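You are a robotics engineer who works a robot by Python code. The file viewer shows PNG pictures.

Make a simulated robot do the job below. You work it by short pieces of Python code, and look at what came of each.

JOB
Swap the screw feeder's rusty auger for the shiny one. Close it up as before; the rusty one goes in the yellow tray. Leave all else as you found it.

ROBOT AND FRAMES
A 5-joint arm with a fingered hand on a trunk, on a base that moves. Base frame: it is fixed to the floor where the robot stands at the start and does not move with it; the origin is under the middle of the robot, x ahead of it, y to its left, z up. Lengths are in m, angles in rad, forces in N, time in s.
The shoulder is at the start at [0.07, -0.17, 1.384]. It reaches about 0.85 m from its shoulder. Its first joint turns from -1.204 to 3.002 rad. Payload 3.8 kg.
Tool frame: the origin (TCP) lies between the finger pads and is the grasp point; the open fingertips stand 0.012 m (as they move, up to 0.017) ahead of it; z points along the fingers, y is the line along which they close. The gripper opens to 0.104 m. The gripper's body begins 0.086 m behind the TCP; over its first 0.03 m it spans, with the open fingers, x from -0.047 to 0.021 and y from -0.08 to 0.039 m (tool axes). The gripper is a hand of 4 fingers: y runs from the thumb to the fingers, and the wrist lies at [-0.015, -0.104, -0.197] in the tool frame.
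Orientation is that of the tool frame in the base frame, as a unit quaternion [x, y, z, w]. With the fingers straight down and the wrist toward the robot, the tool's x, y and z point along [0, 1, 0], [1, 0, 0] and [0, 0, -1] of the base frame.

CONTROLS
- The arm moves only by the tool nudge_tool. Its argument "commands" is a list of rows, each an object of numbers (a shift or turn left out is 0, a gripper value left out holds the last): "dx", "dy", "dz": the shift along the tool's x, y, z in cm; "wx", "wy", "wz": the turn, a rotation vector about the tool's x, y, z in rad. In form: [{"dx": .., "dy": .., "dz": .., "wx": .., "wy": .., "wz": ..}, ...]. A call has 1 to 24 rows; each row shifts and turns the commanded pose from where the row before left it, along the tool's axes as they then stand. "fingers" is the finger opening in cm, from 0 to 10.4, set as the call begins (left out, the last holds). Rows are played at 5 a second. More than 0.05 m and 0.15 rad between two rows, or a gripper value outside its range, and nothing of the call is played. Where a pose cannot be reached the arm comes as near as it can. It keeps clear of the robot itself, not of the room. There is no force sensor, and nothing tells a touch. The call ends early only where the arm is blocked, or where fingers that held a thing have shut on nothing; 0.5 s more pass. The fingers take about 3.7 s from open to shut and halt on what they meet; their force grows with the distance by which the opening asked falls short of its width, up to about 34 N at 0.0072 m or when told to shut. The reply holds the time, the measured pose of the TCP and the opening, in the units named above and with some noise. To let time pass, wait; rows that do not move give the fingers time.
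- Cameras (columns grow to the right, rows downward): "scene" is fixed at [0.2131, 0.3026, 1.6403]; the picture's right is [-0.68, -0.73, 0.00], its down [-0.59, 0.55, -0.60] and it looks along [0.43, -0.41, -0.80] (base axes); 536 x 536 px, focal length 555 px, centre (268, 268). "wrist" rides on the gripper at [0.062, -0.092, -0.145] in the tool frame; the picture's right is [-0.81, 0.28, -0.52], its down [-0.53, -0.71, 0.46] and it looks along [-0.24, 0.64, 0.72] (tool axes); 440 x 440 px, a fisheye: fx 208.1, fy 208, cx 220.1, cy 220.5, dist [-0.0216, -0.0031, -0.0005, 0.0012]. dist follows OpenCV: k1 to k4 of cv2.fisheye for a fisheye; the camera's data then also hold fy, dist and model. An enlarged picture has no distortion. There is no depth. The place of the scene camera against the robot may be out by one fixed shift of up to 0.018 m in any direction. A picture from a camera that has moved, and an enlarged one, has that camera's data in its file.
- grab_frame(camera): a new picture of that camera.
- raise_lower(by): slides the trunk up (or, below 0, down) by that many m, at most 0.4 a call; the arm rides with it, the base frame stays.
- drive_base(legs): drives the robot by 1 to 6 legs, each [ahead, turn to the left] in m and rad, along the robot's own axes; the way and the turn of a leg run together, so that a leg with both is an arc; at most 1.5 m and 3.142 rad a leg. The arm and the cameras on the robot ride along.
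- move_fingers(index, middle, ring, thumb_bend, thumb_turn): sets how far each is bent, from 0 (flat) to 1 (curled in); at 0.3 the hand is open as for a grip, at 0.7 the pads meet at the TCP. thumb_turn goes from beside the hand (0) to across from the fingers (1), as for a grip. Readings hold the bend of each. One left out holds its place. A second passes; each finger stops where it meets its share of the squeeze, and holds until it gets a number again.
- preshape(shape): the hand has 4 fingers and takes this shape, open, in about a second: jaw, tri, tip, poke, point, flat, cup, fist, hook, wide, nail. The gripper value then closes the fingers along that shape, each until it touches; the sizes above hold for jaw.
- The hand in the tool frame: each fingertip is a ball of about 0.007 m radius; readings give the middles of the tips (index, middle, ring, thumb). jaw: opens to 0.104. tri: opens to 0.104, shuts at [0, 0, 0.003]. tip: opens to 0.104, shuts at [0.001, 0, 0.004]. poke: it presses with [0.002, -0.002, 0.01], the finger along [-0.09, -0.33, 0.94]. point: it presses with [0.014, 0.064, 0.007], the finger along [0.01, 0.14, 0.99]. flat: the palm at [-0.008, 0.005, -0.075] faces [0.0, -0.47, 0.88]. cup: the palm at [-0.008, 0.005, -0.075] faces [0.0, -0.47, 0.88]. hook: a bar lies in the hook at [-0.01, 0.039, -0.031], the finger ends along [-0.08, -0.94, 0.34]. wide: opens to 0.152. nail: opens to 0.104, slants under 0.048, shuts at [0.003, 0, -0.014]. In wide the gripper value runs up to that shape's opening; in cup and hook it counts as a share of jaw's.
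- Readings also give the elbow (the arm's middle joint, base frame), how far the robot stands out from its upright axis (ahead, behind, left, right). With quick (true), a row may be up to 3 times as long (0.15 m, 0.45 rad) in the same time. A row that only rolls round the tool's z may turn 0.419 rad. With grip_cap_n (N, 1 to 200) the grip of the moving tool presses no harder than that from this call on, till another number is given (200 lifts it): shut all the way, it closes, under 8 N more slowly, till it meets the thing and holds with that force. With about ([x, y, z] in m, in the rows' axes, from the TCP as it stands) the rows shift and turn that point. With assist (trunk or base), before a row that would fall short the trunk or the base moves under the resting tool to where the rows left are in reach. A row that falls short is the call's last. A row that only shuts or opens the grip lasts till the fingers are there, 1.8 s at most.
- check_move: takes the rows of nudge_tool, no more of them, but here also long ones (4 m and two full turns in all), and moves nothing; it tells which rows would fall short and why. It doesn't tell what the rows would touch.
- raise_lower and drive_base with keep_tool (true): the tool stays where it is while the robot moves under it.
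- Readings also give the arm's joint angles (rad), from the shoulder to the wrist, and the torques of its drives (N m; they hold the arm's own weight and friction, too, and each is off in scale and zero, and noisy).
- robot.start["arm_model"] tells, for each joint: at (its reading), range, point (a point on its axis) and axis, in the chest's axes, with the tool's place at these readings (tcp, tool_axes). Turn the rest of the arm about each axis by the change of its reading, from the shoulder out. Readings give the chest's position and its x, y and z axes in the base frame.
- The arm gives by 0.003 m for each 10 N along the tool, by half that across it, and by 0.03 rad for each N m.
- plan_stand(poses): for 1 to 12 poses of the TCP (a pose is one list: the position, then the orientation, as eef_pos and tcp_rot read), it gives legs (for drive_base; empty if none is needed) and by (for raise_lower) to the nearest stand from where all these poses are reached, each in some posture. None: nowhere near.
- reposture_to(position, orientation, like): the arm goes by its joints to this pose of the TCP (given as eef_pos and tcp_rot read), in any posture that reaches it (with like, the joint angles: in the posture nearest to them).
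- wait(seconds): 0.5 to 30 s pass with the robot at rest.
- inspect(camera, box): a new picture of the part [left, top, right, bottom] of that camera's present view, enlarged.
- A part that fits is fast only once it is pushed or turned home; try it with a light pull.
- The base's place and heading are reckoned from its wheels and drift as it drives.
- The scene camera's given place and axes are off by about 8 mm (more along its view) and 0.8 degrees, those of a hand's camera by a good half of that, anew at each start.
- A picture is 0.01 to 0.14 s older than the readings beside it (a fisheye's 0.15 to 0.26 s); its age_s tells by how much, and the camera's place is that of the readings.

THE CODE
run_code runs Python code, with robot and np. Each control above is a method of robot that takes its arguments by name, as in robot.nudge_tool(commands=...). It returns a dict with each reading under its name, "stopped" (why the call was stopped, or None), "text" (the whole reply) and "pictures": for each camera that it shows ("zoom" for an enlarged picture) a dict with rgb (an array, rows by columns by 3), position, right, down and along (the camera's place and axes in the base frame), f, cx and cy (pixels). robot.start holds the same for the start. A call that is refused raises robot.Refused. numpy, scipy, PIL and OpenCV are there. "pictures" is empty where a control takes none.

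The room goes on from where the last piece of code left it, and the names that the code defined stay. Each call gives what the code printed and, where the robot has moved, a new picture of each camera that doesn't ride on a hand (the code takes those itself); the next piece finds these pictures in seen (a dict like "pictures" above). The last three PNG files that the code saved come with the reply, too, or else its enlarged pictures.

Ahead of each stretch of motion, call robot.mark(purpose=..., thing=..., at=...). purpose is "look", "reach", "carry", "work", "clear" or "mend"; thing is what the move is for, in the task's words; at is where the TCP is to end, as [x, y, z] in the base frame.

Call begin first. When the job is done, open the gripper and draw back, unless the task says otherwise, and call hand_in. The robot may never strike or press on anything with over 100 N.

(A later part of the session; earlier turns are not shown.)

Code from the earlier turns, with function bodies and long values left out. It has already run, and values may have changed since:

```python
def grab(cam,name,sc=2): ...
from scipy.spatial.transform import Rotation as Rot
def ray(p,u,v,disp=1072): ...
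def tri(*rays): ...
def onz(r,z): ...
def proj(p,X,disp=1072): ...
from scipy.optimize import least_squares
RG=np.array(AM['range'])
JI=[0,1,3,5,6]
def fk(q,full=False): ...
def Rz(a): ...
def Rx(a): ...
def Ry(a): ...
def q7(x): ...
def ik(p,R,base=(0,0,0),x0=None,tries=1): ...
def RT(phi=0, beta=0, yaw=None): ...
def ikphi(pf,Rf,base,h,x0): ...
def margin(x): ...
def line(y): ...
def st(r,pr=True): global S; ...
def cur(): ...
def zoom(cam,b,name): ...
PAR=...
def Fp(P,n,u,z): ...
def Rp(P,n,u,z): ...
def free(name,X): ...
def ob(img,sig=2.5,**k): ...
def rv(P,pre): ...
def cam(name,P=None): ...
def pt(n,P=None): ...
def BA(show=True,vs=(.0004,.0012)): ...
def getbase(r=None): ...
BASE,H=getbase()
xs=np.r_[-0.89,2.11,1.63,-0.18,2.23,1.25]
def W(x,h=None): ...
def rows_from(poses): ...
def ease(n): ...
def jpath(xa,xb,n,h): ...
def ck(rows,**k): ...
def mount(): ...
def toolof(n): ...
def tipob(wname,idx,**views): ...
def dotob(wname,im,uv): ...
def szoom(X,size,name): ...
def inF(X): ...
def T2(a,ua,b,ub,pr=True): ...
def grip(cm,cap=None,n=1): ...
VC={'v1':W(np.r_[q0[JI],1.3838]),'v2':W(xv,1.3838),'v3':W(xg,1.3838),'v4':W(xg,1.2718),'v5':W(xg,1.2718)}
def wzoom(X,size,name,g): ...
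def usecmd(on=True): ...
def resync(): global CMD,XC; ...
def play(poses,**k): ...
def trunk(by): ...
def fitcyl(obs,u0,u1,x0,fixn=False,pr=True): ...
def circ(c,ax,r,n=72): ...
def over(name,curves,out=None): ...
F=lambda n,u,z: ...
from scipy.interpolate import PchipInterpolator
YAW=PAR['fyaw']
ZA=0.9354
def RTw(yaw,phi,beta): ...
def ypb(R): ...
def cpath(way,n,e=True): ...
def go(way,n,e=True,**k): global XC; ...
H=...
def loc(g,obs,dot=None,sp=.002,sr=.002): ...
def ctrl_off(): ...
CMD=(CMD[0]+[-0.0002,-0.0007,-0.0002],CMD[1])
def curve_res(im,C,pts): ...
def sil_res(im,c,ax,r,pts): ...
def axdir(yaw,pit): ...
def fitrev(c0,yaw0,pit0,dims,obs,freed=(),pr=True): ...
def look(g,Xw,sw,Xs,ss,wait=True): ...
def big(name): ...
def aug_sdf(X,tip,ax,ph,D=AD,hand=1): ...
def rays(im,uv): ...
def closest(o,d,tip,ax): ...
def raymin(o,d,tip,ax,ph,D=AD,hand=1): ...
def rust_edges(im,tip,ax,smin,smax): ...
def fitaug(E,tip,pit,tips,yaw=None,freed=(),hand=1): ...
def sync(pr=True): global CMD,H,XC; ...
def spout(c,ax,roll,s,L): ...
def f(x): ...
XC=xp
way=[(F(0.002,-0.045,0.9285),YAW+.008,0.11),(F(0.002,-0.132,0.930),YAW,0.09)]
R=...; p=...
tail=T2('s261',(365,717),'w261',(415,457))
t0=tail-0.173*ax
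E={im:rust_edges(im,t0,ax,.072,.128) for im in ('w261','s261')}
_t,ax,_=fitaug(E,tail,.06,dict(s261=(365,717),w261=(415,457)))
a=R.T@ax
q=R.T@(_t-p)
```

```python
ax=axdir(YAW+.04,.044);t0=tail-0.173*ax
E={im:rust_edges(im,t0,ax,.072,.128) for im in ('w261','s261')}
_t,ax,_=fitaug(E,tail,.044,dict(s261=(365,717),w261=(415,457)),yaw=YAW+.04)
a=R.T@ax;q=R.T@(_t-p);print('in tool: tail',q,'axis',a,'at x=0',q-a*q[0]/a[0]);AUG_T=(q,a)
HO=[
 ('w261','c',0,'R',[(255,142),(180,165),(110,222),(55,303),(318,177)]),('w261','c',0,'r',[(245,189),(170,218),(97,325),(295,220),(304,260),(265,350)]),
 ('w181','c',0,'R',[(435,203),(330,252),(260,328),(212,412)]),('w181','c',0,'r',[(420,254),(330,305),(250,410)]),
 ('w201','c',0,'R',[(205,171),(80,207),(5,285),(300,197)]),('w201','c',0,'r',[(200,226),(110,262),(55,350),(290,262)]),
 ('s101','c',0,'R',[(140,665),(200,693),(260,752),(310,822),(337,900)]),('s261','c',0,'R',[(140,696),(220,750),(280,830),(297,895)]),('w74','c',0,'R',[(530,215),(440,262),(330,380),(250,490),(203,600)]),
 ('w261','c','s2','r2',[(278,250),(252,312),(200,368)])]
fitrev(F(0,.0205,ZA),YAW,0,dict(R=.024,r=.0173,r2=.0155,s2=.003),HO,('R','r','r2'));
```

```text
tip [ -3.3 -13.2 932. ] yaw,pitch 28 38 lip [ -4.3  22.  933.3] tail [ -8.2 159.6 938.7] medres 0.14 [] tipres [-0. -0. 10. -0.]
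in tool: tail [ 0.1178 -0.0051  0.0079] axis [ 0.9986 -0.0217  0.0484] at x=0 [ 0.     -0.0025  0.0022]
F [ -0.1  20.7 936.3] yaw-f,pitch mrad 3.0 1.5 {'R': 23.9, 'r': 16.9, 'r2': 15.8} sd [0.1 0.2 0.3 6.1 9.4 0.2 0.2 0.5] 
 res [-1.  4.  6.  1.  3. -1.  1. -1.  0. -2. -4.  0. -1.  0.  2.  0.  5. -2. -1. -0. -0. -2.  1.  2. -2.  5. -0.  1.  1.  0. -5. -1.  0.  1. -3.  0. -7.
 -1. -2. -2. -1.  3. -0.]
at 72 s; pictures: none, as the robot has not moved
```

```python
ZA=0.9363
pt_=np.array([0.570,-0.177,0.869])
xt,e=ik(pt_,RT(0.0,0.045,0.26),BASE,XC);print(xt,e)
robot.mark(purpose='carry',thing='rusty auger',at=list(pt_))
poses=jpath(XC,xt,10,H);poses[0]=CMD
print([(p.round(3),(p+R@AUG_T[0]).round(3)) for p,R in poses])
assert min(p[2] for p,R in poses[:8])>0.897
r=play(poses);XC=xt
trunk(xt[5]-H)
look(27,CMD[0]+[-0.01,0.04,0],160,CMD[0]+[-0.01,0.03,0],140,False)
```

```text
[-0.9082  1.828   1.2136  0.431   1.8089  1.2168] 3.9243970612324083e-10
[(array([ 0.634, -0.093,  0.93 ]), array([0.625, 0.025, 0.932])), (array([ 0.631, -0.097,  0.927]), array([0.621, 0.02 , 0.928])), (array([ 0.627, -0.105,  0.922]), array([0.615, 0.013, 0.923])), (array([ 0.621, -0.114,  0.916]), array([0.606, 0.004, 0.916])), (array([ 0.614, -0.124,  0.91 ]), array([ 0.596, -0.007,  0.909])), (array([ 0.606, -0.135,  0.904]), array([ 0.584, -0.019,  0.902])), (array([ 0.597, -0.146,  0.898]), array([ 0.572, -0.031,  0.896])), (array([ 0.589, -0.157,  0.893]), array([ 0.56 , -0.042,  0.89 ])), (array([ 0.581, -0.166,  0.889]), array([ 0.549, -0.052,  0.886])), (array([ 0.574, -0.173,  0.886]), array([ 0.54 , -0.059,  0.883])), (array([ 0.57 , -0.177,  0.884]), array([ 0.535, -0.064,  0.882]))]
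Traceback (most recent call last):
  File "code69", line 7, in <module>
    assert min(p[2] for p,R in poses[:8])>0.897
           ^^^^^^^^^^^^^^^^^^^^^^^^^^^^^^^^^^^^
AssertionError
at 72 s; pictures: none, as the robot has not moved
```

```python
TC=[onz(ray(cam('s5'),*a),0.881) for a in [(97,738),(552,962),(968,243),(553,76)]]
RIM=np.concatenate([np.linspace(TC[i],TC[(i+1)%4],120) for i in range(4)])
def clear_rim(poses,pts):
    return min(np.linalg.norm(RIM-(p+R@np.array(q)),axis=1).min()-r for p,R in poses for q,r in pts)
pts=[(t,.009) for t in S['fingertips']]+[(AUG_T[0]-s*AUG_T[1],.005 if s<.03 else .011) for s in np.arange(0,.175,.005)]
cl=clear_rim(jpath(XC,xt,60,H),pts);print(cl);assert cl>0.005
r=play(poses);XC=xt
trunk(xt[5]-H)
look(27,CMD[0]+[-0.01,0.04,0],160,CMD[0]+[-0.01,0.03,0],140,False)
```

```text
0.005955369871480555
t 74.3 stop None p [0.5694, -0.1769, 0.884] q [0.608, 0.793, 0.015, -0.02] gap 0.0129 
  j [-0.908, 1.829, 0.0, 1.215, 0.0, 0.433, 1.812] tq [7.8, 9.8, 0.05, -3.18, -0.09, -0.05, 0.22] 
  base [0.0149, 0.3129, 0.198] chest [0.0195, 0.3117, 1.2321] bend [0.66, 0.66, 1.0, 0.63, 1.0]
  err mm [-0.6  0.1 -0.1] mrad [4.7 1.8 2.6]
t 75.2 stop None p [0.5694, -0.1766, 0.8705] q [0.61, 0.792, 0.014, -0.019] gap 0.0129 
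  j [-0.909, 1.829, 0.0, 1.215, 0.0, 0.429, 1.812] tq [7.32, 8.64, 0.38, -2.41, -0.13, -0.25, 0.11] 
  base [0.0149, 0.3129, 0.198] chest [0.0194, 0.3131, 1.2162] bend [0.66, 0.66, 1.0, 0.63, 1.0]
  H 1.2168 [-0.669, 0.271] err mm [-0.6  0.4  1.5] mrad [ 1.9  1.5 -1.8]
gap 0.0129 [[0.0093, 0.0118, 0.0038], [-0.0085, 0.0134, 0.0035], [-0.0256, -0.0041, -0.067], [0.0005, -0.0169, 0.003]]
at 75 s; pictures: scene, w271.png, s271.png
```

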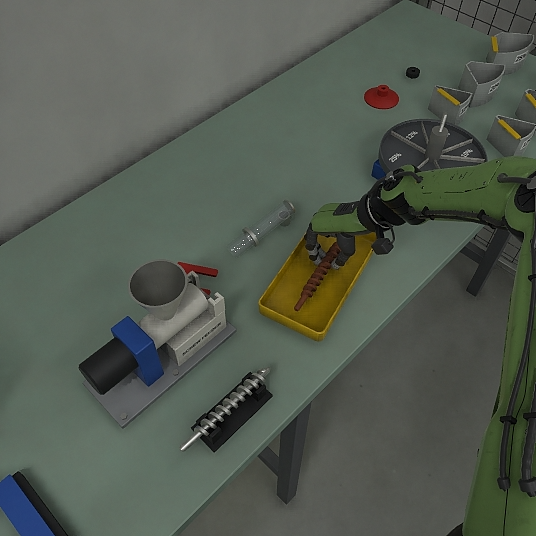

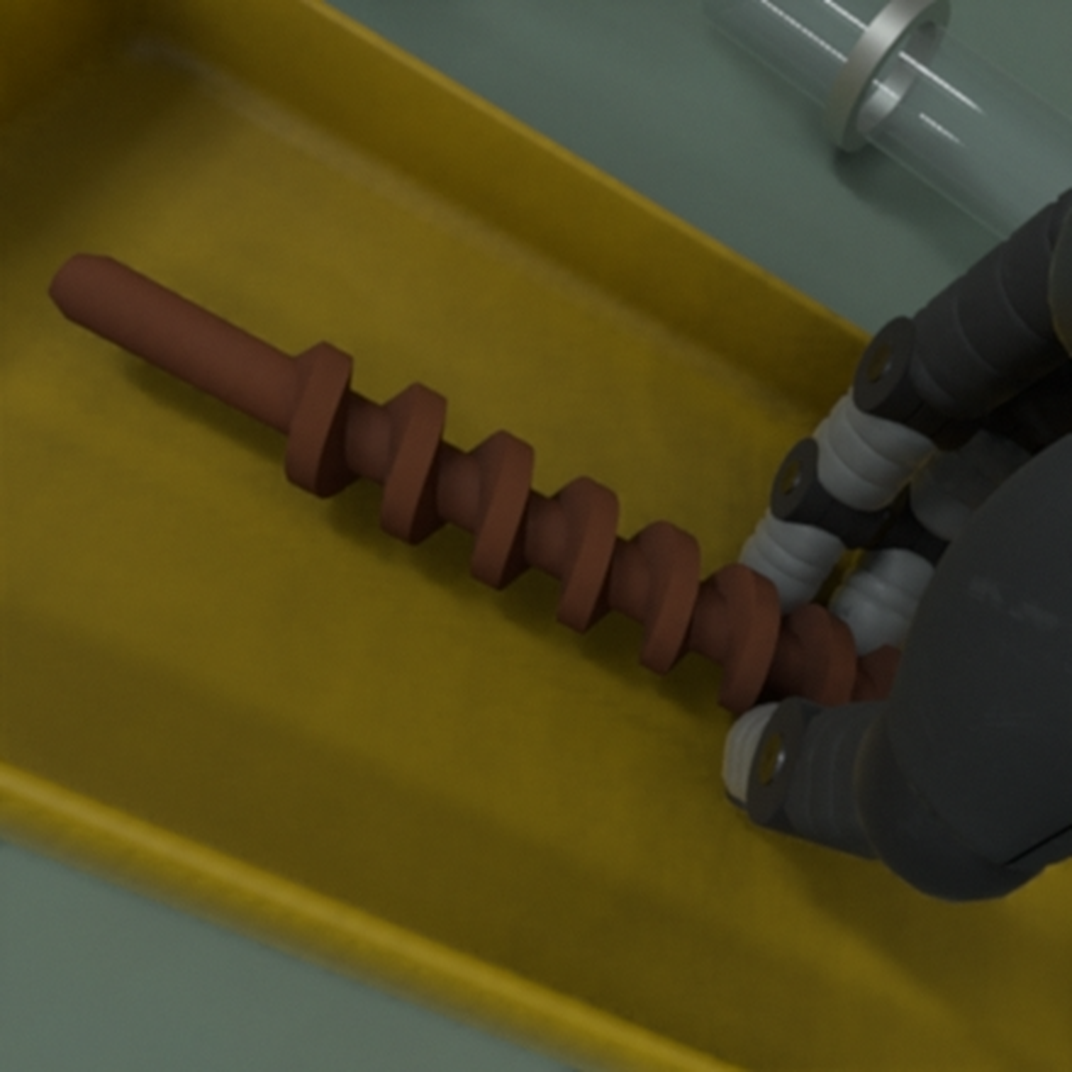

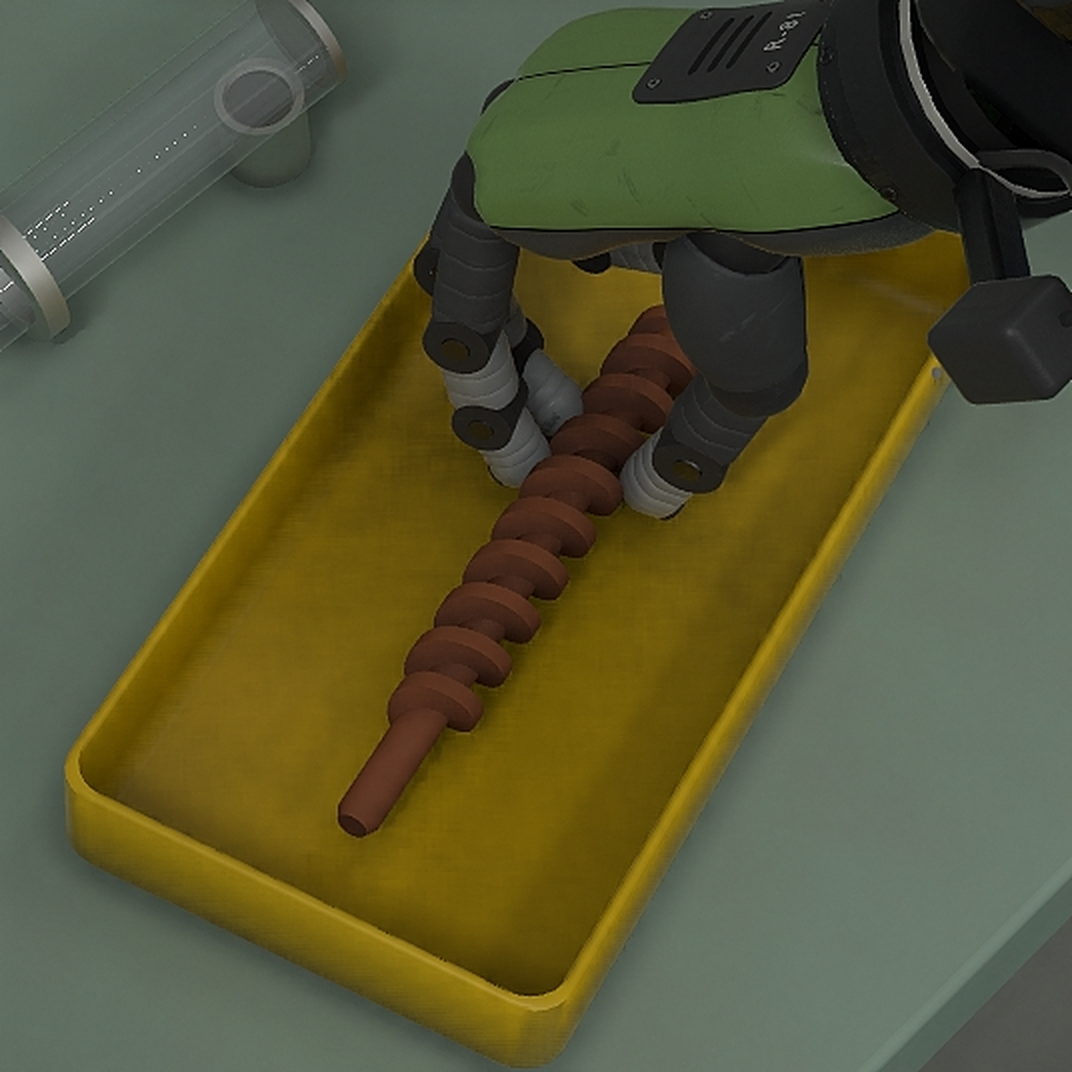

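```python
Q=lambda n,u,z:Rp(PAR,n,u,z)
def inQ(X): return Rz(-PAR['ryaw'])@(np.array(X)-[PAR['rx'],PAR['ry'],0])
tipS,e1=tri(ray(cam('s2'),745,313),ray(cam('w13'),1017,769),ray(cam('w23'),997,481));tailS,e2=tri(ray(cam('s3'),186,889),ray(cam('w13'),171,137),ray(cam('w23'),353,162))
print(inQ(tipS),e1,inQ(tailS),e2,PAR['ru0'],PAR['rz'])
c,axS,d=fitrev(tipS,PAR['ryaw'],0,dict(L=.173,rf=.0105,rs=.005),[('s2','p',0,0,[(745,313)]),('w13','p',0,0,[(1017,769)]),('w23','p',0,0,[(997,481)]),('s3','p','L',0,[(186,889)]),('w13','p','L',0,[(171,137)]),('w23','p','L',0,[(353,162)]),
 ('s3','s','L','rs',[(200,795),(430,580),(290,895),(520,683)]),('w13','s','L','rs',[(230,130),(350,222),(190,183),(330,288)]),('w23','s','L','rs',[(400,155),(490,200),(380,197),(468,239)]),
 ('s2','s',0,'rf',[(677,552),(557,665),(437,777),(313,893),(440,422),(320,532),(195,645),(70,762)]),('w13','s',0,'rf',[(882,748),(748,650),(612,548),(470,443),(946,632),(818,535),(686,437),(551,333)]),('w23','s',0,'rf',[(893,487),(793,440),(688,386),(938,402),(843,350),(744,299),(642,245)])],('L','rf','rs'))
tipS=c;print(inQ(tipS),inQ(tipS+d['L']*axS))
for ph in (0,0.1):
  for be in (0,0.05): print(ph,be,ik(tipS+0.058*axS,RT(ph,be,PAR['ryaw']),BASE,xs))
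robot.mark(purpose='clear',thing='rusty auger',at=list(CMD[0]+[0,0,0.05]))
grip(3.8)
```

```text
[ 0.     -0.0776  0.887 ] [0.0005, 0.0002, 0.0005] [-0.0008  0.0952  0.8874] [0.0012, 0.0008, 0.0004] 0.036271145441568856 0.8848487669537065
F [-145.    12.8  887. ] yaw-f,pitch mrad 3.3 4.4 {'L': 173.6, 'rf': 10.5, 'rs': 5.1} sd [0.4 0.4 1.2 3.1 8.9 0.5 0.1 0.1] 
 res [-1.  1.  2.  1.  1.  4.  3.  8.  3. -9.  1. -4.  1.  3. -0.  1. -2. -2. -0. -1. -1. -1. -2. -3.  0.  0.  0. -0. -0.  0.  1. -1. -1.  0.  1.  2.  1.
 -0. -3. -3. -1.  1. -0. -2.  0.  0.  1.]
[-0.0002 -0.0779  0.887 ] [-0.0004  0.0957  0.8878]
0 0 (array([-1.0288,  2.3321,  2.3071, -0.8763,  2.4725,  1.2459]), np.float64(6.87619839357667e-11))
0 0.05 (array([-0.975 ,  2.2426,  2.3092, -0.8172,  2.4092,  1.2384]), np.float64(1.5753713473061838e-11))
0.1 0 (array([-0.9149,  2.1954,  2.4084, -0.9785,  2.3249,  1.2112]), np.float64(9.817992181126956e-12))
0.1 0.05 (array([-0.87  ,  2.0964,  2.3991, -0.9146,  2.2523,  1.209 ]), np.float64(2.769939735579558e-07))
t 76.6 stop None p [0.5697, -0.1762, 0.8703] q [0.61, 0.792, 0.013, -0.018] gap 0.0377 
  j [-0.909, 1.831, 0.0, 1.218, 0.0, 0.426, 1.813] tq [6.76, 8.56, 0.39, -2.56, -0.13, -0.17, 0.11] 
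  base [0.0149, 0.3129, 0.198] chest [0.0194, 0.3131, 1.2162] bend [0.55, 0.56, 0.95, 0.56, 1.0]
  tips [[0.0089, 0.0259, 0.0041], [-0.0095, 0.0262, 0.0043], [-0.0252, -0.0064, -0.0562], [0.0005, -0.0265, 0.0031]]
  err mm [-0.3  0.8  1.3] mrad [-0.9  1.2 -1.8]
at 77 s; pictures: scene
```

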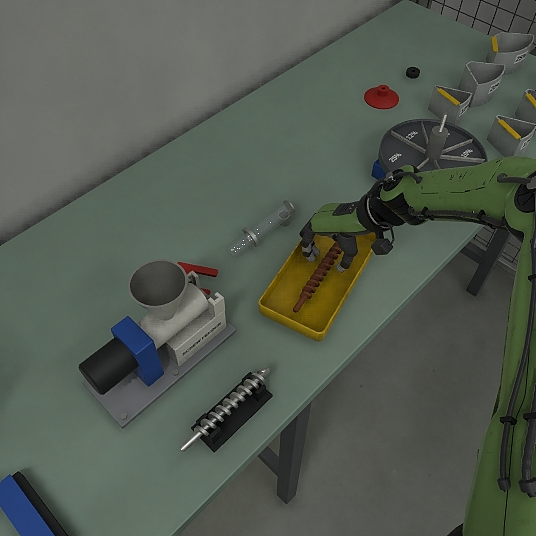

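```python
RY=PAR['ryaw'];Rs=RT(0,0,RY)
ps=Q(-0.0002,-0.0779+0.0587,0.8878)-Rs@[0,-0.0012,0.0015]
xsn,e=ik(ps,Rs,BASE,xs);print(ps,xsn)
trunk(xsn[5]-H);sync()
robot.mark(purpose='reach',thing='shiny auger',at=list(ps))
xa,e=ikphi(ps+[0,0,0.03],lambda f:RT(f,0,RY),BASE,H,np.r_[xsn[:5],0]);print(xa,e)
xa[5]=H
xm,e=ikphi(np.array([0.535,-0.08,0.925]),lambda f:RT(f,0.02,0.17),BASE,H,np.r_[(XC[:5]+xa[:5])/2,0.1]);print(xm,e);xm[5]=H
def jspline(xl,n):
    A=np.array([x[:5] for x in xl]);P_=np.array([W(np.r_[a,H])[0] for a in A])
    d=np.r_[0,np.cumsum(np.linalg.norm(np.diff(P_,axis=0),axis=1)+0.1*np.linalg.norm(np.diff(A,axis=0),axis=1))];f=PchipInterpolator(d/d[-1],A)
    ps_=[W(np.r_[f(min(s,1)),H]) for s in ease(n)];ps_[0]=CMD;return ps_
for xl in ([XC,xa],[XC,xm,xa]):
    poses=jspline(xl,14);print([p.round(3) for p,R in poses],clear_rim(jspline(xl,80),[(t,.009) for t in S['fingertips']]))
```

```text
[0.4819 0.106  0.8893] [-1.0305  2.3409  2.304  -0.8744  2.4814  1.2479]
t 77.7 stop None p [0.5701, -0.1764, 0.8983] q [0.61, 0.792, 0.014, -0.019] gap 0.0379 
  j [-0.909, 1.829, 0.0, 1.216, 0.0, 0.429, 1.813] tq [7.07, 9.61, 0.24, -2.88, -0.14, -0.06, 0.15] 
  base [0.0149, 0.3129, 0.198] chest [0.0188, 0.3122, 1.248] bend [0.55, 0.56, 0.95, 0.55, 1.0]
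  H 1.2479 [-0.7, 0.24] err mm [ 0.1  0.6 -1.8] mrad [ 1.9  1.5 -1.8]
sync dp [ 0.2 -0.4  0.2] dr [ 0.2 -0.3 -0.6] H model 1.2477 H 1.2479 chest 1.248 [-0.7, 0.24] res 0.0007
[-0.9333  2.227   2.3922 -0.9634  2.3583  0.0858] 1.1180492231128129e-16
[-0.7365  1.6751  1.6815 -0.1062  1.7084  0.1876] 0.05378225719480296
[array([ 0.57 , -0.177,  0.9  ]), array([ 0.574, -0.166,  0.898]), array([ 0.578, -0.149,  0.895]), array([ 0.582, -0.127,  0.892]), array([ 0.584, -0.101,  0.889]), array([ 0.583, -0.073,  0.886]), array([ 0.579, -0.044,  0.885]), array([ 0.571, -0.015,  0.885]), array([0.559, 0.013, 0.887]), array([0.545, 0.038, 0.891]), array([0.53 , 0.059, 0.896]), array([0.515, 0.077, 0.903]), array([0.501, 0.09 , 0.909]), array([0.49 , 0.1  , 0.915]), array([0.482, 0.106, 0.919])] -0.00650097427820869
[array([ 0.57 , -0.177,  0.9  ]), array([ 0.57 , -0.169,  0.896]), array([ 0.571, -0.155,  0.891]), array([ 0.574, -0.134,  0.889]), array([ 0.577, -0.108,  0.889]), array([ 0.576, -0.081,  0.889]), array([ 0.569, -0.054,  0.889]), array([ 0.563, -0.027,  0.893]), array([ 0.555, -0.   ,  0.901]), array([0.545, 0.025, 0.909]), array([0.533, 0.047, 0.916]), array([0.519, 0.067, 0.92 ]), array([0.505, 0.084, 0.921]), array([0.492, 0.097, 0.921]), array([0.482, 0.106, 0.919])] -0.005487388312745422
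at 78 s; pictures: scene
```

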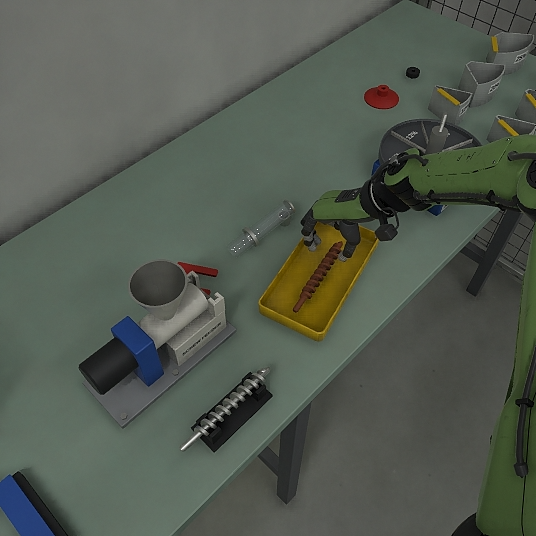

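```python
def fpath(vias,xe,n,x0=None,p0=None,wr=0.3):
    x0=XC if x0 is None else x0
    a,b=W(x0,H),W(xe,H);A=np.array([a[0]]+list(vias)+[b[0]])
    d=np.r_[0,np.cumsum(np.linalg.norm(np.diff(A,axis=0),axis=1))];f=PchipInterpolator(d/d[-1],A)
    poses=[CMD if p0 is None else p0];x=x0[:5].copy();mm=9
    for s in ease(n)[1:]:
        s=min(s,1);ql=x0[:5]+(xe[:5]-x0[:5])*s;Rl=W(np.r_[ql,H])[1];pt=f(s)
        def g(q):
            p,R=W(np.r_[q,H]);return np.r_[(p-pt)*300,0.3*(q-ql),wr*3*Rot.from_matrix(R@Rl.T).as_rotvec()]
        x=least_squares(g,np.clip(x,RG[JI,0]+.031,RG[JI,1]-.031),bounds=(RG[JI,0]+.03,RG[JI,1]-.03)).x;poses.append(W(np.r_[x,H]));mm=min(mm,margin(x))
    return poses
vias=[np.array([0.555,-0.125,0.908]),np.array([0.51,-0.01,0.922]),ps+[0.003,-0.03,0.032]]
poses=fpath(vias,xa,13);cl=clear_rim(fpath(vias,xa,60),[(t,.009) for t in S['fingertips']])
print([ypb(R).round(2) for p,R in poses],cl);assert cl>0.005
r=play(poses);XC=xa
look(28,Q(0,0.0,.888),150,Q(0,0,.89),110)
```

```text
[array([0.26, 0.  , 0.05]), array([0.27, 0.01, 0.09]), array([0.29, 0.01, 0.15]), array([0.32, 0.  , 0.22]), array([ 0.35, -0.  ,  0.3 ]), array([ 0.38, -0.02,  0.38]), array([ 0.42, -0.03,  0.47]), array([ 0.45, -0.04,  0.53]), array([ 0.47, -0.06,  0.57]), array([ 0.48, -0.07,  0.6 ]), array([ 0.48, -0.07,  0.61]), array([ 0.47, -0.08,  0.6 ]), array([ 0.45, -0.07,  0.57]), array([ 0.43, -0.05,  0.53])] 0.02136872601472986
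t 80.7 stop None p [0.4816, 0.1068, 0.9212] q [0.53, 0.806, 0.12, -0.233] gap 0.0379 
  j [-0.801, 1.89, 0.0, 1.923, 0.0, 0.223, 2.08] tq [8.13, 7.75, 0.28, 0.64, -0.15, 0.07, 0.07] 
  base [0.0149, 0.3129, 0.198] chest [0.0198, 0.3127, 1.249] bend [0.55, 0.56, 0.95, 0.55, 1.0]
  err mm [-0.3  0.7  2. ] mrad [-3.9 -0.5 -3.7]
gap 0.0379 [[0.0089, 0.0259, 0.0041], [-0.0095, 0.0262, 0.0043], [-0.0257, -0.0063, -0.0549], [0.0005, -0.0265, 0.0031]]
at 81 s; pictures: scene, w281.png, s281.png
```

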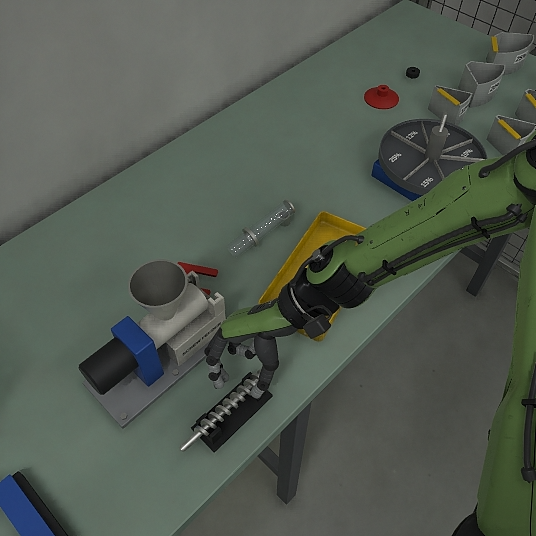

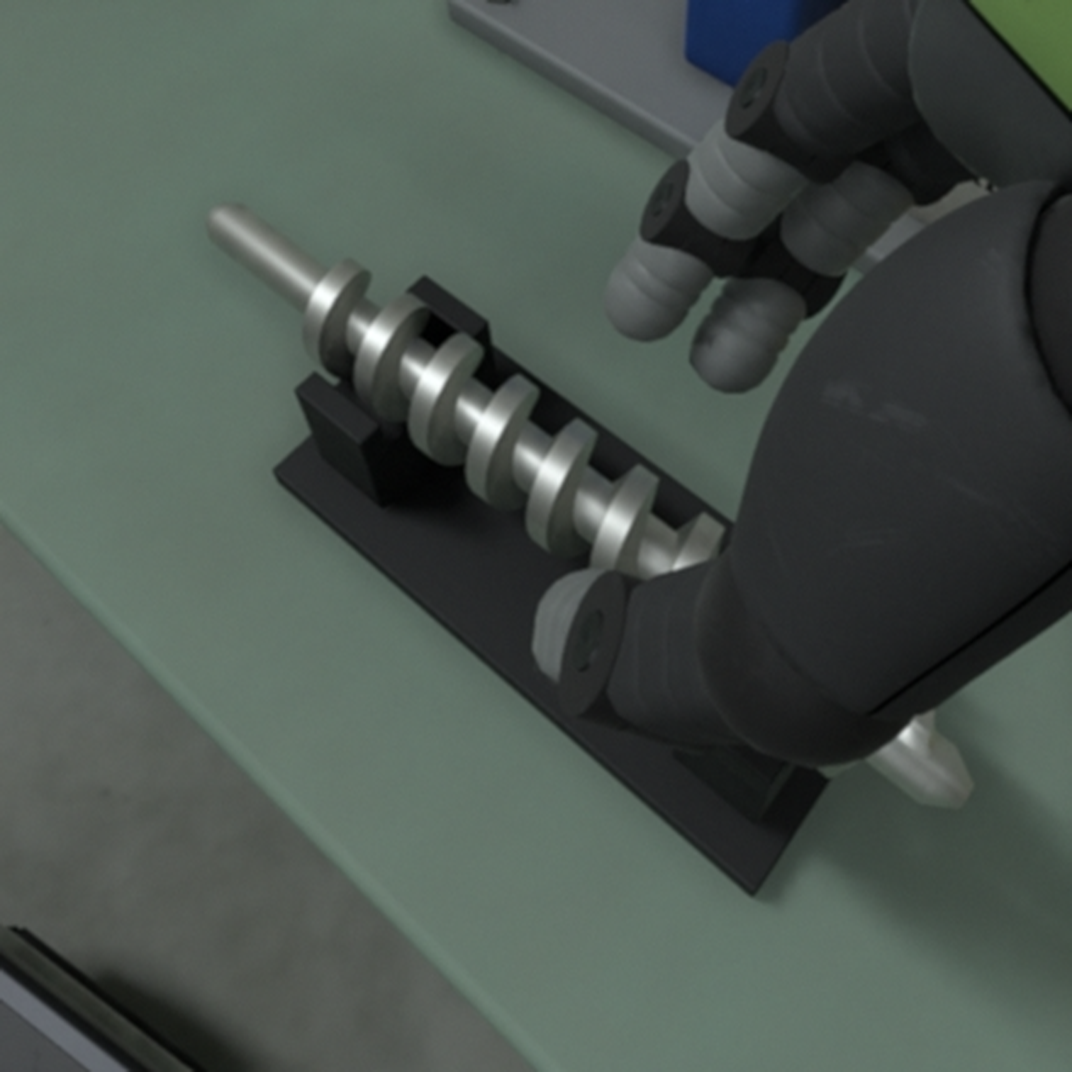

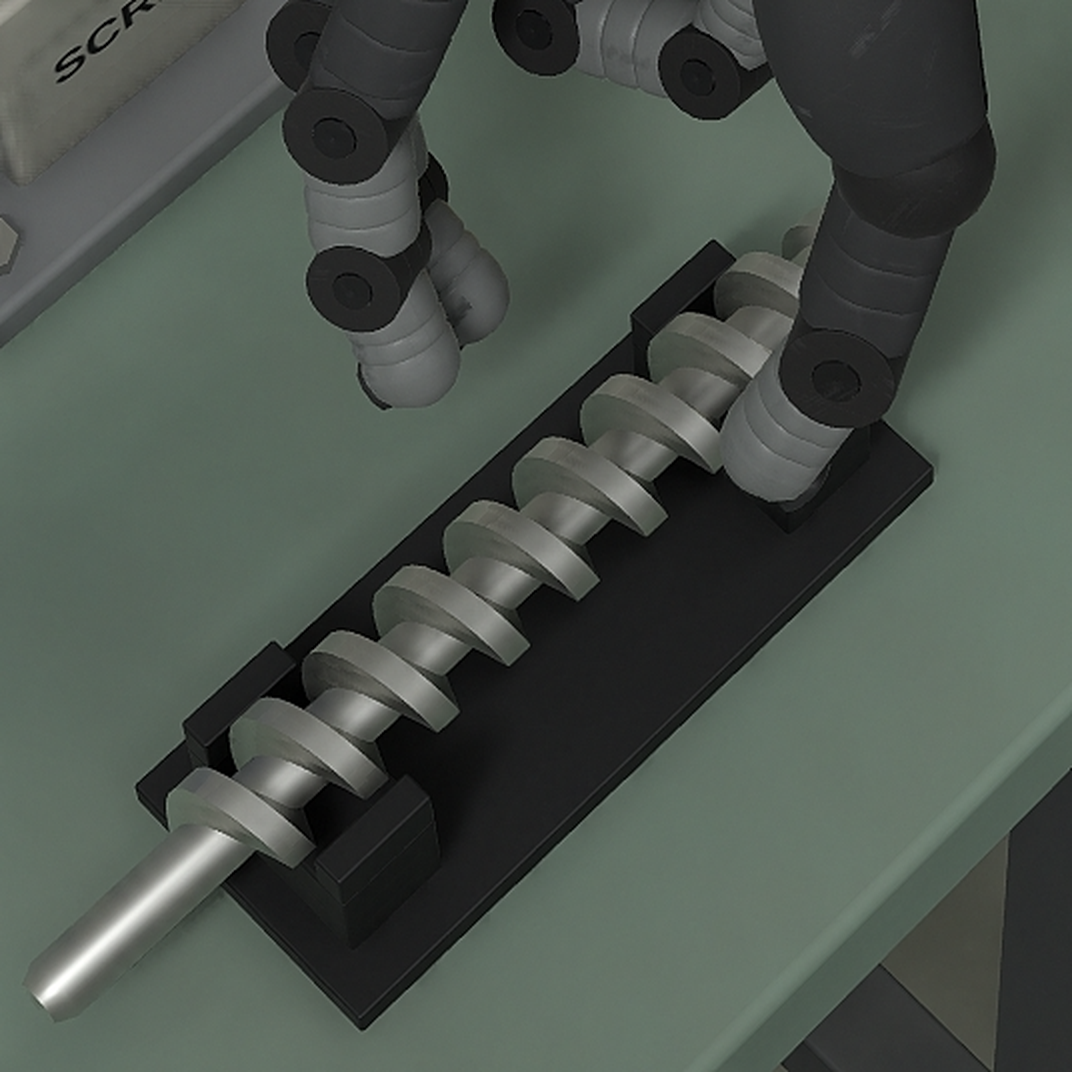

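```python
def fpath(vias,xe,n,x0=None,p0=None):
    x0=XC if x0 is None else x0
    a,b=W(x0,H),W(xe,H);A=np.array([a[0]]+list(vias)+[b[0]])
    d=np.r_[0,np.cumsum(np.linalg.norm(np.diff(A,axis=0),axis=1))];f=PchipInterpolator(d/d[-1],A)
    poses=[CMD if p0 is None else p0]
    for s in ease(n)[1:]:
        s=min(s,1);ql=x0[:5]+(xe[:5]-x0[:5])*s;Rl=W(np.r_[ql,H])[1];pt=f(s)
        def g(q):
            p,R=W(np.r_[q,H]);return np.r_[(p-pt)*40,0.3*(q-ql),0.9*Rot.from_matrix(R@Rl.T).as_rotvec()]
        x=least_squares(g,ql,method='lm').x;assert margin(x)>0.02,x;poses.append(W(np.r_[x,H]))
    assert np.abs(x-xe[:5]).max()<1e-3
    return poses
XC=np.r_[np.array(S['joint angles'])[JI],H];sync();VC['v28']=(CMD[0].copy(),CMD[1].copy())
loc('v28',dict(w281=dict(rp_nb=(274,469),rp_nf=(752,888),r8=(426,276),r7=(489,321),r10=(295,391),r9=(362,444))))
print(inQ(tri(ray(cam('s2'),745,313),ray(cam('w13'),1017,769),ray(cam('w23'),997,481),ray(cam('w281'),967,796))[0]),inQ(tri(ray(cam('s3'),186,889),ray(cam('w13'),171,137),ray(cam('w23'),353,162),ray(cam('w281'),217,219))[0]))
xa2,e=ikphi(ps+[0,0,0.020],lambda f:RT(f,0,RY),BASE,H,np.r_[xsn[:5],0])
poses=jspline([XC,xa2,xsn],14)
for p,R in poses: print(inQ(p),ypb(R).round(2),[(inQ(p+R@S['fingertips'][i])*1e3).round() for i in (1,3)])
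print(ck(rows_from(poses)),max(np.linalg.norm([r['wx'],r['wy'],r['wz']]) for r in rows_from(poses)))
```

```text
sync dp [-0.3  0.1 -0. ] dr [-0.1 -0.2  0.3] H model 1.2481 H 1.2479 chest 1.2489 [-0.7, 0.24] res 0.0006
loc v28 true-cmd mm [0.2 1.9 2.1] mrad [ 0.4 -0.2  0.5] F [-143.9   73.5  921.3] res [ 0.   0.4  0.6 -0.  -0.5 -0.1 -0.2  0.5  0.4 -0.6 -0.5 -0.3]
[ 0.0004 -0.0782  0.8856] [-0.0007  0.0953  0.8869]
[ 0.0008 -0.0191  0.9192] [ 0.43 -0.05  0.53] [array([ 27., -15., 909.]), array([-25., -27., 918.])]
[ 0.0036 -0.016   0.9158] [ 0.39 -0.05  0.49] [array([ 30., -13., 906.]), array([-22., -24., 915.])]
[ 0.0068 -0.0129  0.9123] [ 0.34 -0.05  0.42] [array([ 33., -12., 903.]), array([-19., -19., 911.])]
[ 0.0095 -0.0113  0.9096] [ 0.28 -0.05  0.35] [array([ 36., -12., 901.]), array([-17., -16., 908.])]
[ 0.0111 -0.0119  0.9087] [ 0.22 -0.03  0.27] [array([ 38., -15., 901.]), array([-15., -16., 907.])]
[ 0.0116 -0.0143  0.9095] [ 0.16 -0.01  0.19] [array([ 39., -19., 903.]), array([-15., -17., 907.])]
[ 0.011  -0.0176  0.9115] [0.11 0.02 0.13] [array([ 38., -24., 907.]), array([-15., -19., 908.])]
[ 0.0098 -0.0207  0.9136] [0.07 0.05 0.07] [array([ 37., -29., 910.]), array([-17., -21., 909.])]
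[ 0.008  -0.0224  0.9147] [0.05 0.06 0.04] [array([ 35., -31., 912.]), array([-18., -22., 910.])]
[ 0.0056 -0.0224  0.9139] [0.04 0.07 0.01] [array([ 32., -32., 911.]), array([-21., -22., 909.])]
[ 0.0025 -0.0205  0.9111] [0.03 0.06 0.  ] [array([ 29., -30., 908.]), array([-24., -20., 906.])]
[-0.0003 -0.0181  0.9063] [ 0.03  0.05 -0.  ] [array([ 26., -28., 903.]), array([-27., -18., 902.])]
[-0.0001 -0.0184  0.9   ] [ 0.03  0.03 -0.  ] [array([ 26., -28., 896.]), array([-26., -18., 896.])]
[ 0.0007 -0.0191  0.8938] [ 0.03  0.01 -0.  ] [array([ 27., -29., 890.]), array([-26., -19., 890.])]
[ 0.001  -0.0192  0.8893] [0.03 0.   0.  ] [array([ 27., -29., 885.]), array([-26., -19., 886.])]
every row is in reach 0.1001043620428201
at 81 s; pictures: scene
```

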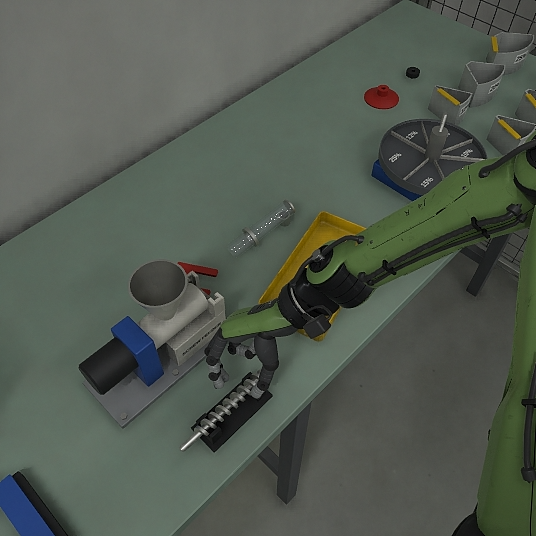

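```python
ps2=ps+[0,0,-0.0008]
xe,e=ikphi(ps2,lambda f:RT(f,0,RY),BASE,H,np.r_[xsn[:5],0]);xe[5]=H
xa2[5]=H
pa=fpath([],xa2,9);pb=fpath([],xe,3,x0=xa2,p0=pa[-1]);poses=pa+pb[1:]
print([ypb(R).round(2) for p,R in poses])
r=play(poses);XC=xe
look(29,Q(0,0.02,.888),160,Q(0,0,.89),110)
```

```text
[array([ 0.43, -0.05,  0.53]), array([ 0.42, -0.06,  0.53]), array([ 0.41, -0.08,  0.52]), array([ 0.4 , -0.09,  0.51]), array([0.14, 0.07, 0.17]), array([0.12, 0.05, 0.14]), array([0.09, 0.04, 0.11]), array([0.07, 0.04, 0.07]), array([0.05, 0.05, 0.03]), array([0.03, 0.06, 0.  ]), array([0.03, 0.04, 0.  ]), array([0.03, 0.01, 0.  ]), array([ 0.03, -0.  , -0.  ])]
Traceback (most recent call last):
  File "code75", line 6, in <module>
    r=play(poses);XC=xe
  File "code33", line 14, in play
    r=_play(poses,**k)
  File "code19", line 6, in play
    if not c.startswith('every'): raise RuntimeError(c)
                                  ^^^^^^^^^^^^^^^^^^^^^
RuntimeError: would fall short: row 4, 5, 6, 7, 8, 9, 10 (row 4: the arm can't take that pose from this posture; short by 0.001 m and 0.436 rad; another posture of the arm reaches the last pose; with assist the robot looks for a place
at 81 s; pictures: scene
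```

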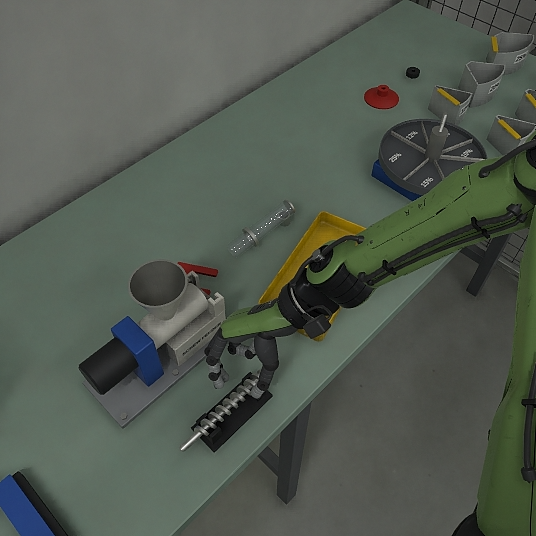

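```python
poses=jspline([XC,xa2,xe],13)
r=play(poses);XC=xe
look(29,Q(0,0.02,.888),160,Q(0,0,.89),110)
```

```text
t 84.5 stop None p [0.4816, 0.1067, 0.8891] q [0.695, 0.719, -0.001, -0.002] gap 0.0379 
  j [-1.033, 2.349, 0.0, 2.302, 0.0, -0.871, 2.489] tq [10.04, 2.83, 0.46, 1.0, -0.12, -0.63, 0.11] 
  base [0.0149, 0.3129, 0.198] chest [0.0198, 0.3127, 1.2486] bend [0.55, 0.56, 0.95, 0.55, 1.0]
  err mm [-0.3  0.7  0.6] mrad [1.4 2.1 1.4]
gap 0.0379 [[0.0089, 0.0259, 0.0041], [-0.0095, 0.0262, 0.0043], [-0.0257, -0.0063, -0.0549], [0.0005, -0.0265, 0.0031]]
at 85 s; pictures: scene, w291.png, s291.png
```

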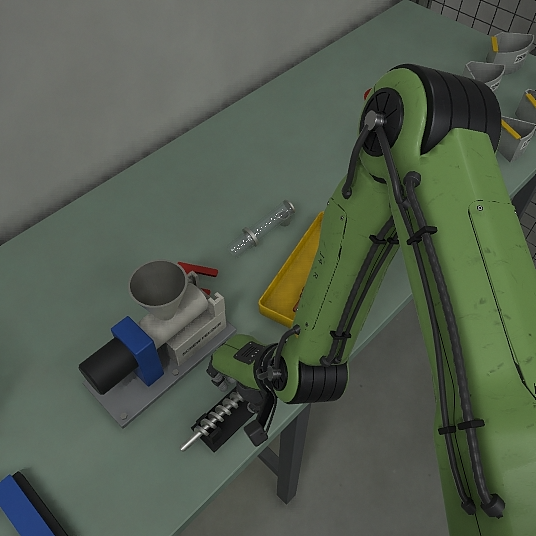

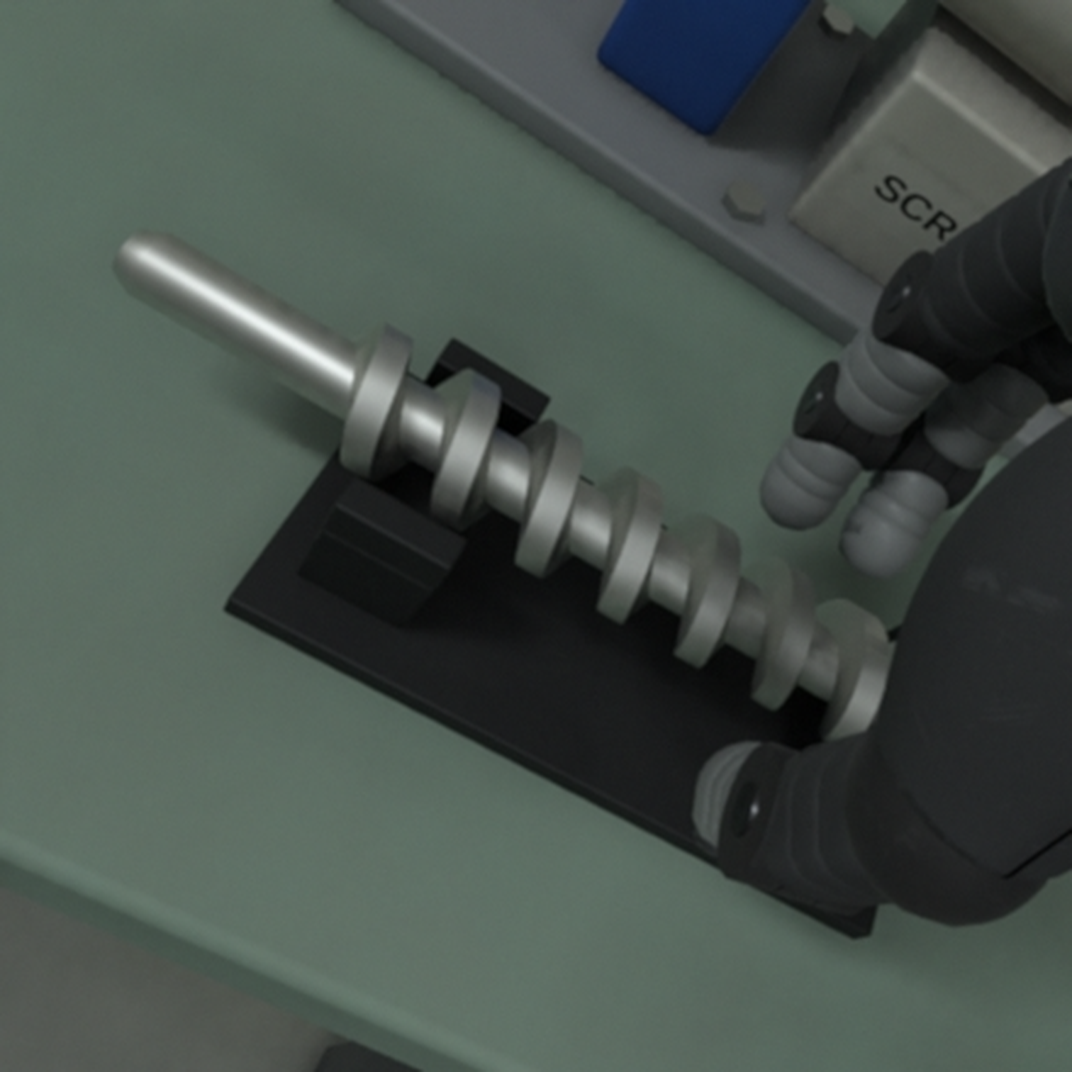

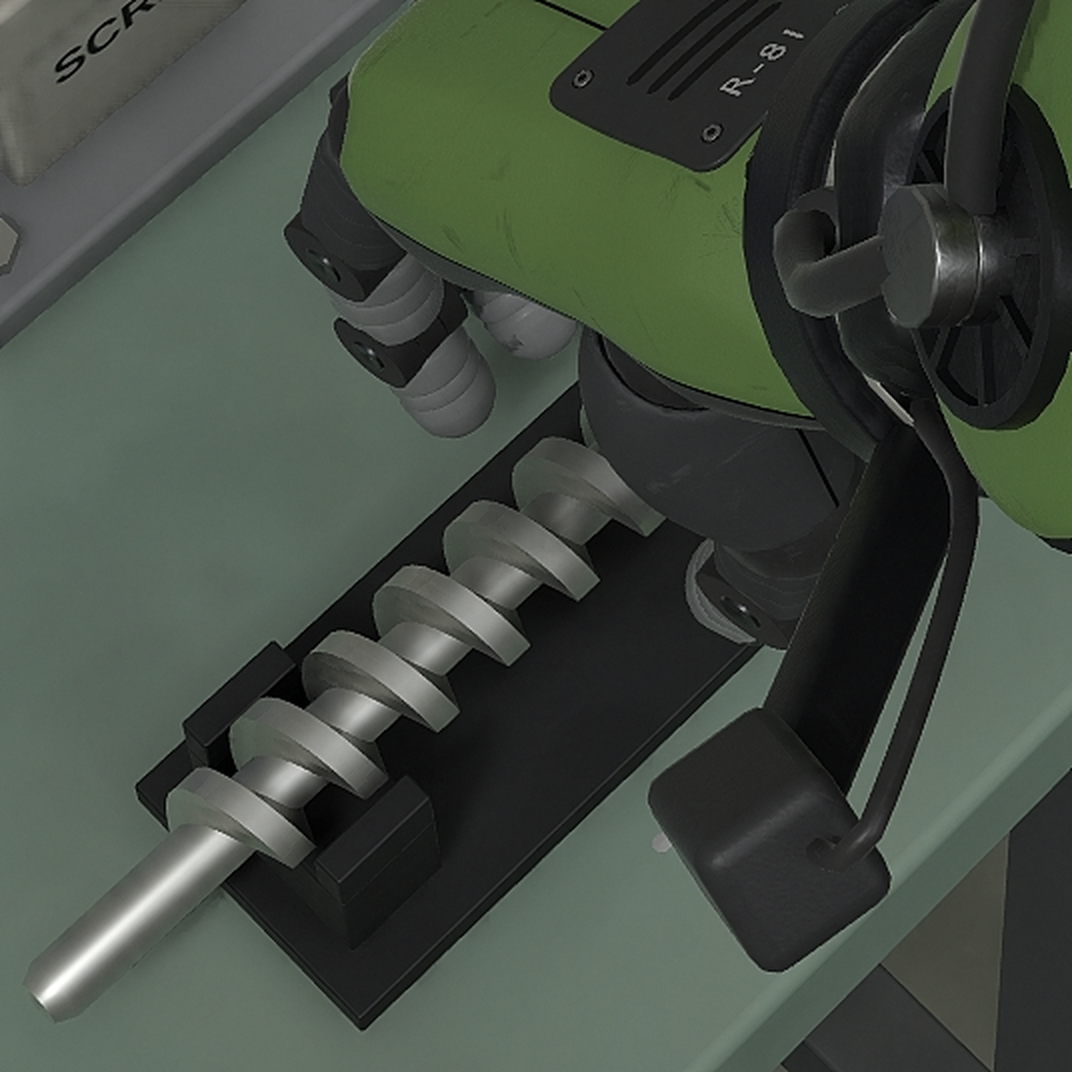

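```python
p,R=loc('v29',dict(w291=dict(rp_nb=(230,596),r8=(453,337),r7=(550,398),r10=(336,505),r9=(449,569),bolt2=(744,199))),('s291',(661,843)))
print(inQ(p),inQ(T2('s291',(38,1002),'w291',(121,254))))
q=inQ(p);assert abs(q[0]-.001)<.0015 and -.0205<q[1]<-.017 and abs(q[2]-.8888)<.0018
grip(0,18)
robot.mark(purpose='carry',thing='shiny auger',at=list(F(0.0025,-0.125,0.938)))
r=go([(CMD[0]+[0,0,0.022],RY,0.04)],5)
look(30,Q(0,0.02,.908),160,Q(0,0,.905),110)
```

```text
loc v29 true-cmd mm [0.1 2.  1.6] mrad [1.5 0.4 1.6] F [-143.8   73.5  890.1] res [-0.4  0.8 -0.2  0.5 -0.4 -0.2  0.2 -0.3  0.  -0.8 -0.3 -0.6 -0.3  0.4]
[0.4766 0.2203 0.8867] F [-145.7  185.9  886.7] [0.0007, 0.0007]
[ 0.0011 -0.0172  0.8901] [-0.0005  0.0952  0.8867]
t 86.7 stop None p [0.4814, 0.1055, 0.8887] q [0.695, 0.719, 0.0, -0.001] gap 0.0122 
  j [-1.03, 2.34, 0.0, 2.304, 0.0, -0.871, 2.48] tq [10.58, 3.03, -0.05, 0.9, -0.11, -0.6, 0.12] 
  base [0.0149, 0.3129, 0.198] chest [0.02, 0.3127, 1.2485] bend [0.65, 0.66, 0.99, 0.63, 1.0]
  tips [[0.009, 0.013, 0.0053], [-0.0082, 0.0133, 0.0039], [-0.0255, -0.0065, -0.0608], [-0.0001, -0.0166, 0.003]]
  err mm [-0.5 -0.5  0.2] mrad [ 1.5 -0.7  1.4]
phi [0.003, 0.014, 0.026, 0.039, 0.047]
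t 88.2 stop None p [0.4809, 0.1052, 0.9105] q [0.695, 0.719, 0.031, 0.001] gap 0.0116 
  j [-0.935, 2.208, 0.0, 2.353, 0.0, -0.873, 2.363] tq [9.61, 4.08, 0.3, 1.14, -0.12, -0.63, 0.11] 
  base [0.0149, 0.3129, 0.198] chest [0.02, 0.3127, 1.2486] bend [0.65, 0.65, 1.0, 0.63, 1.0]
  err mm [-1.  -0.8  0. ] mrad [1.6 1.3 0.6]
gap 0.0116 [[0.0104, 0.0121, 0.0049], [-0.0082, 0.0133, 0.0039], [-0.0246, -0.0049, -0.0661], [-0.0001, -0.0166, 0.003]]
at 89 s; pictures: scene, w301.png, s301.png
```

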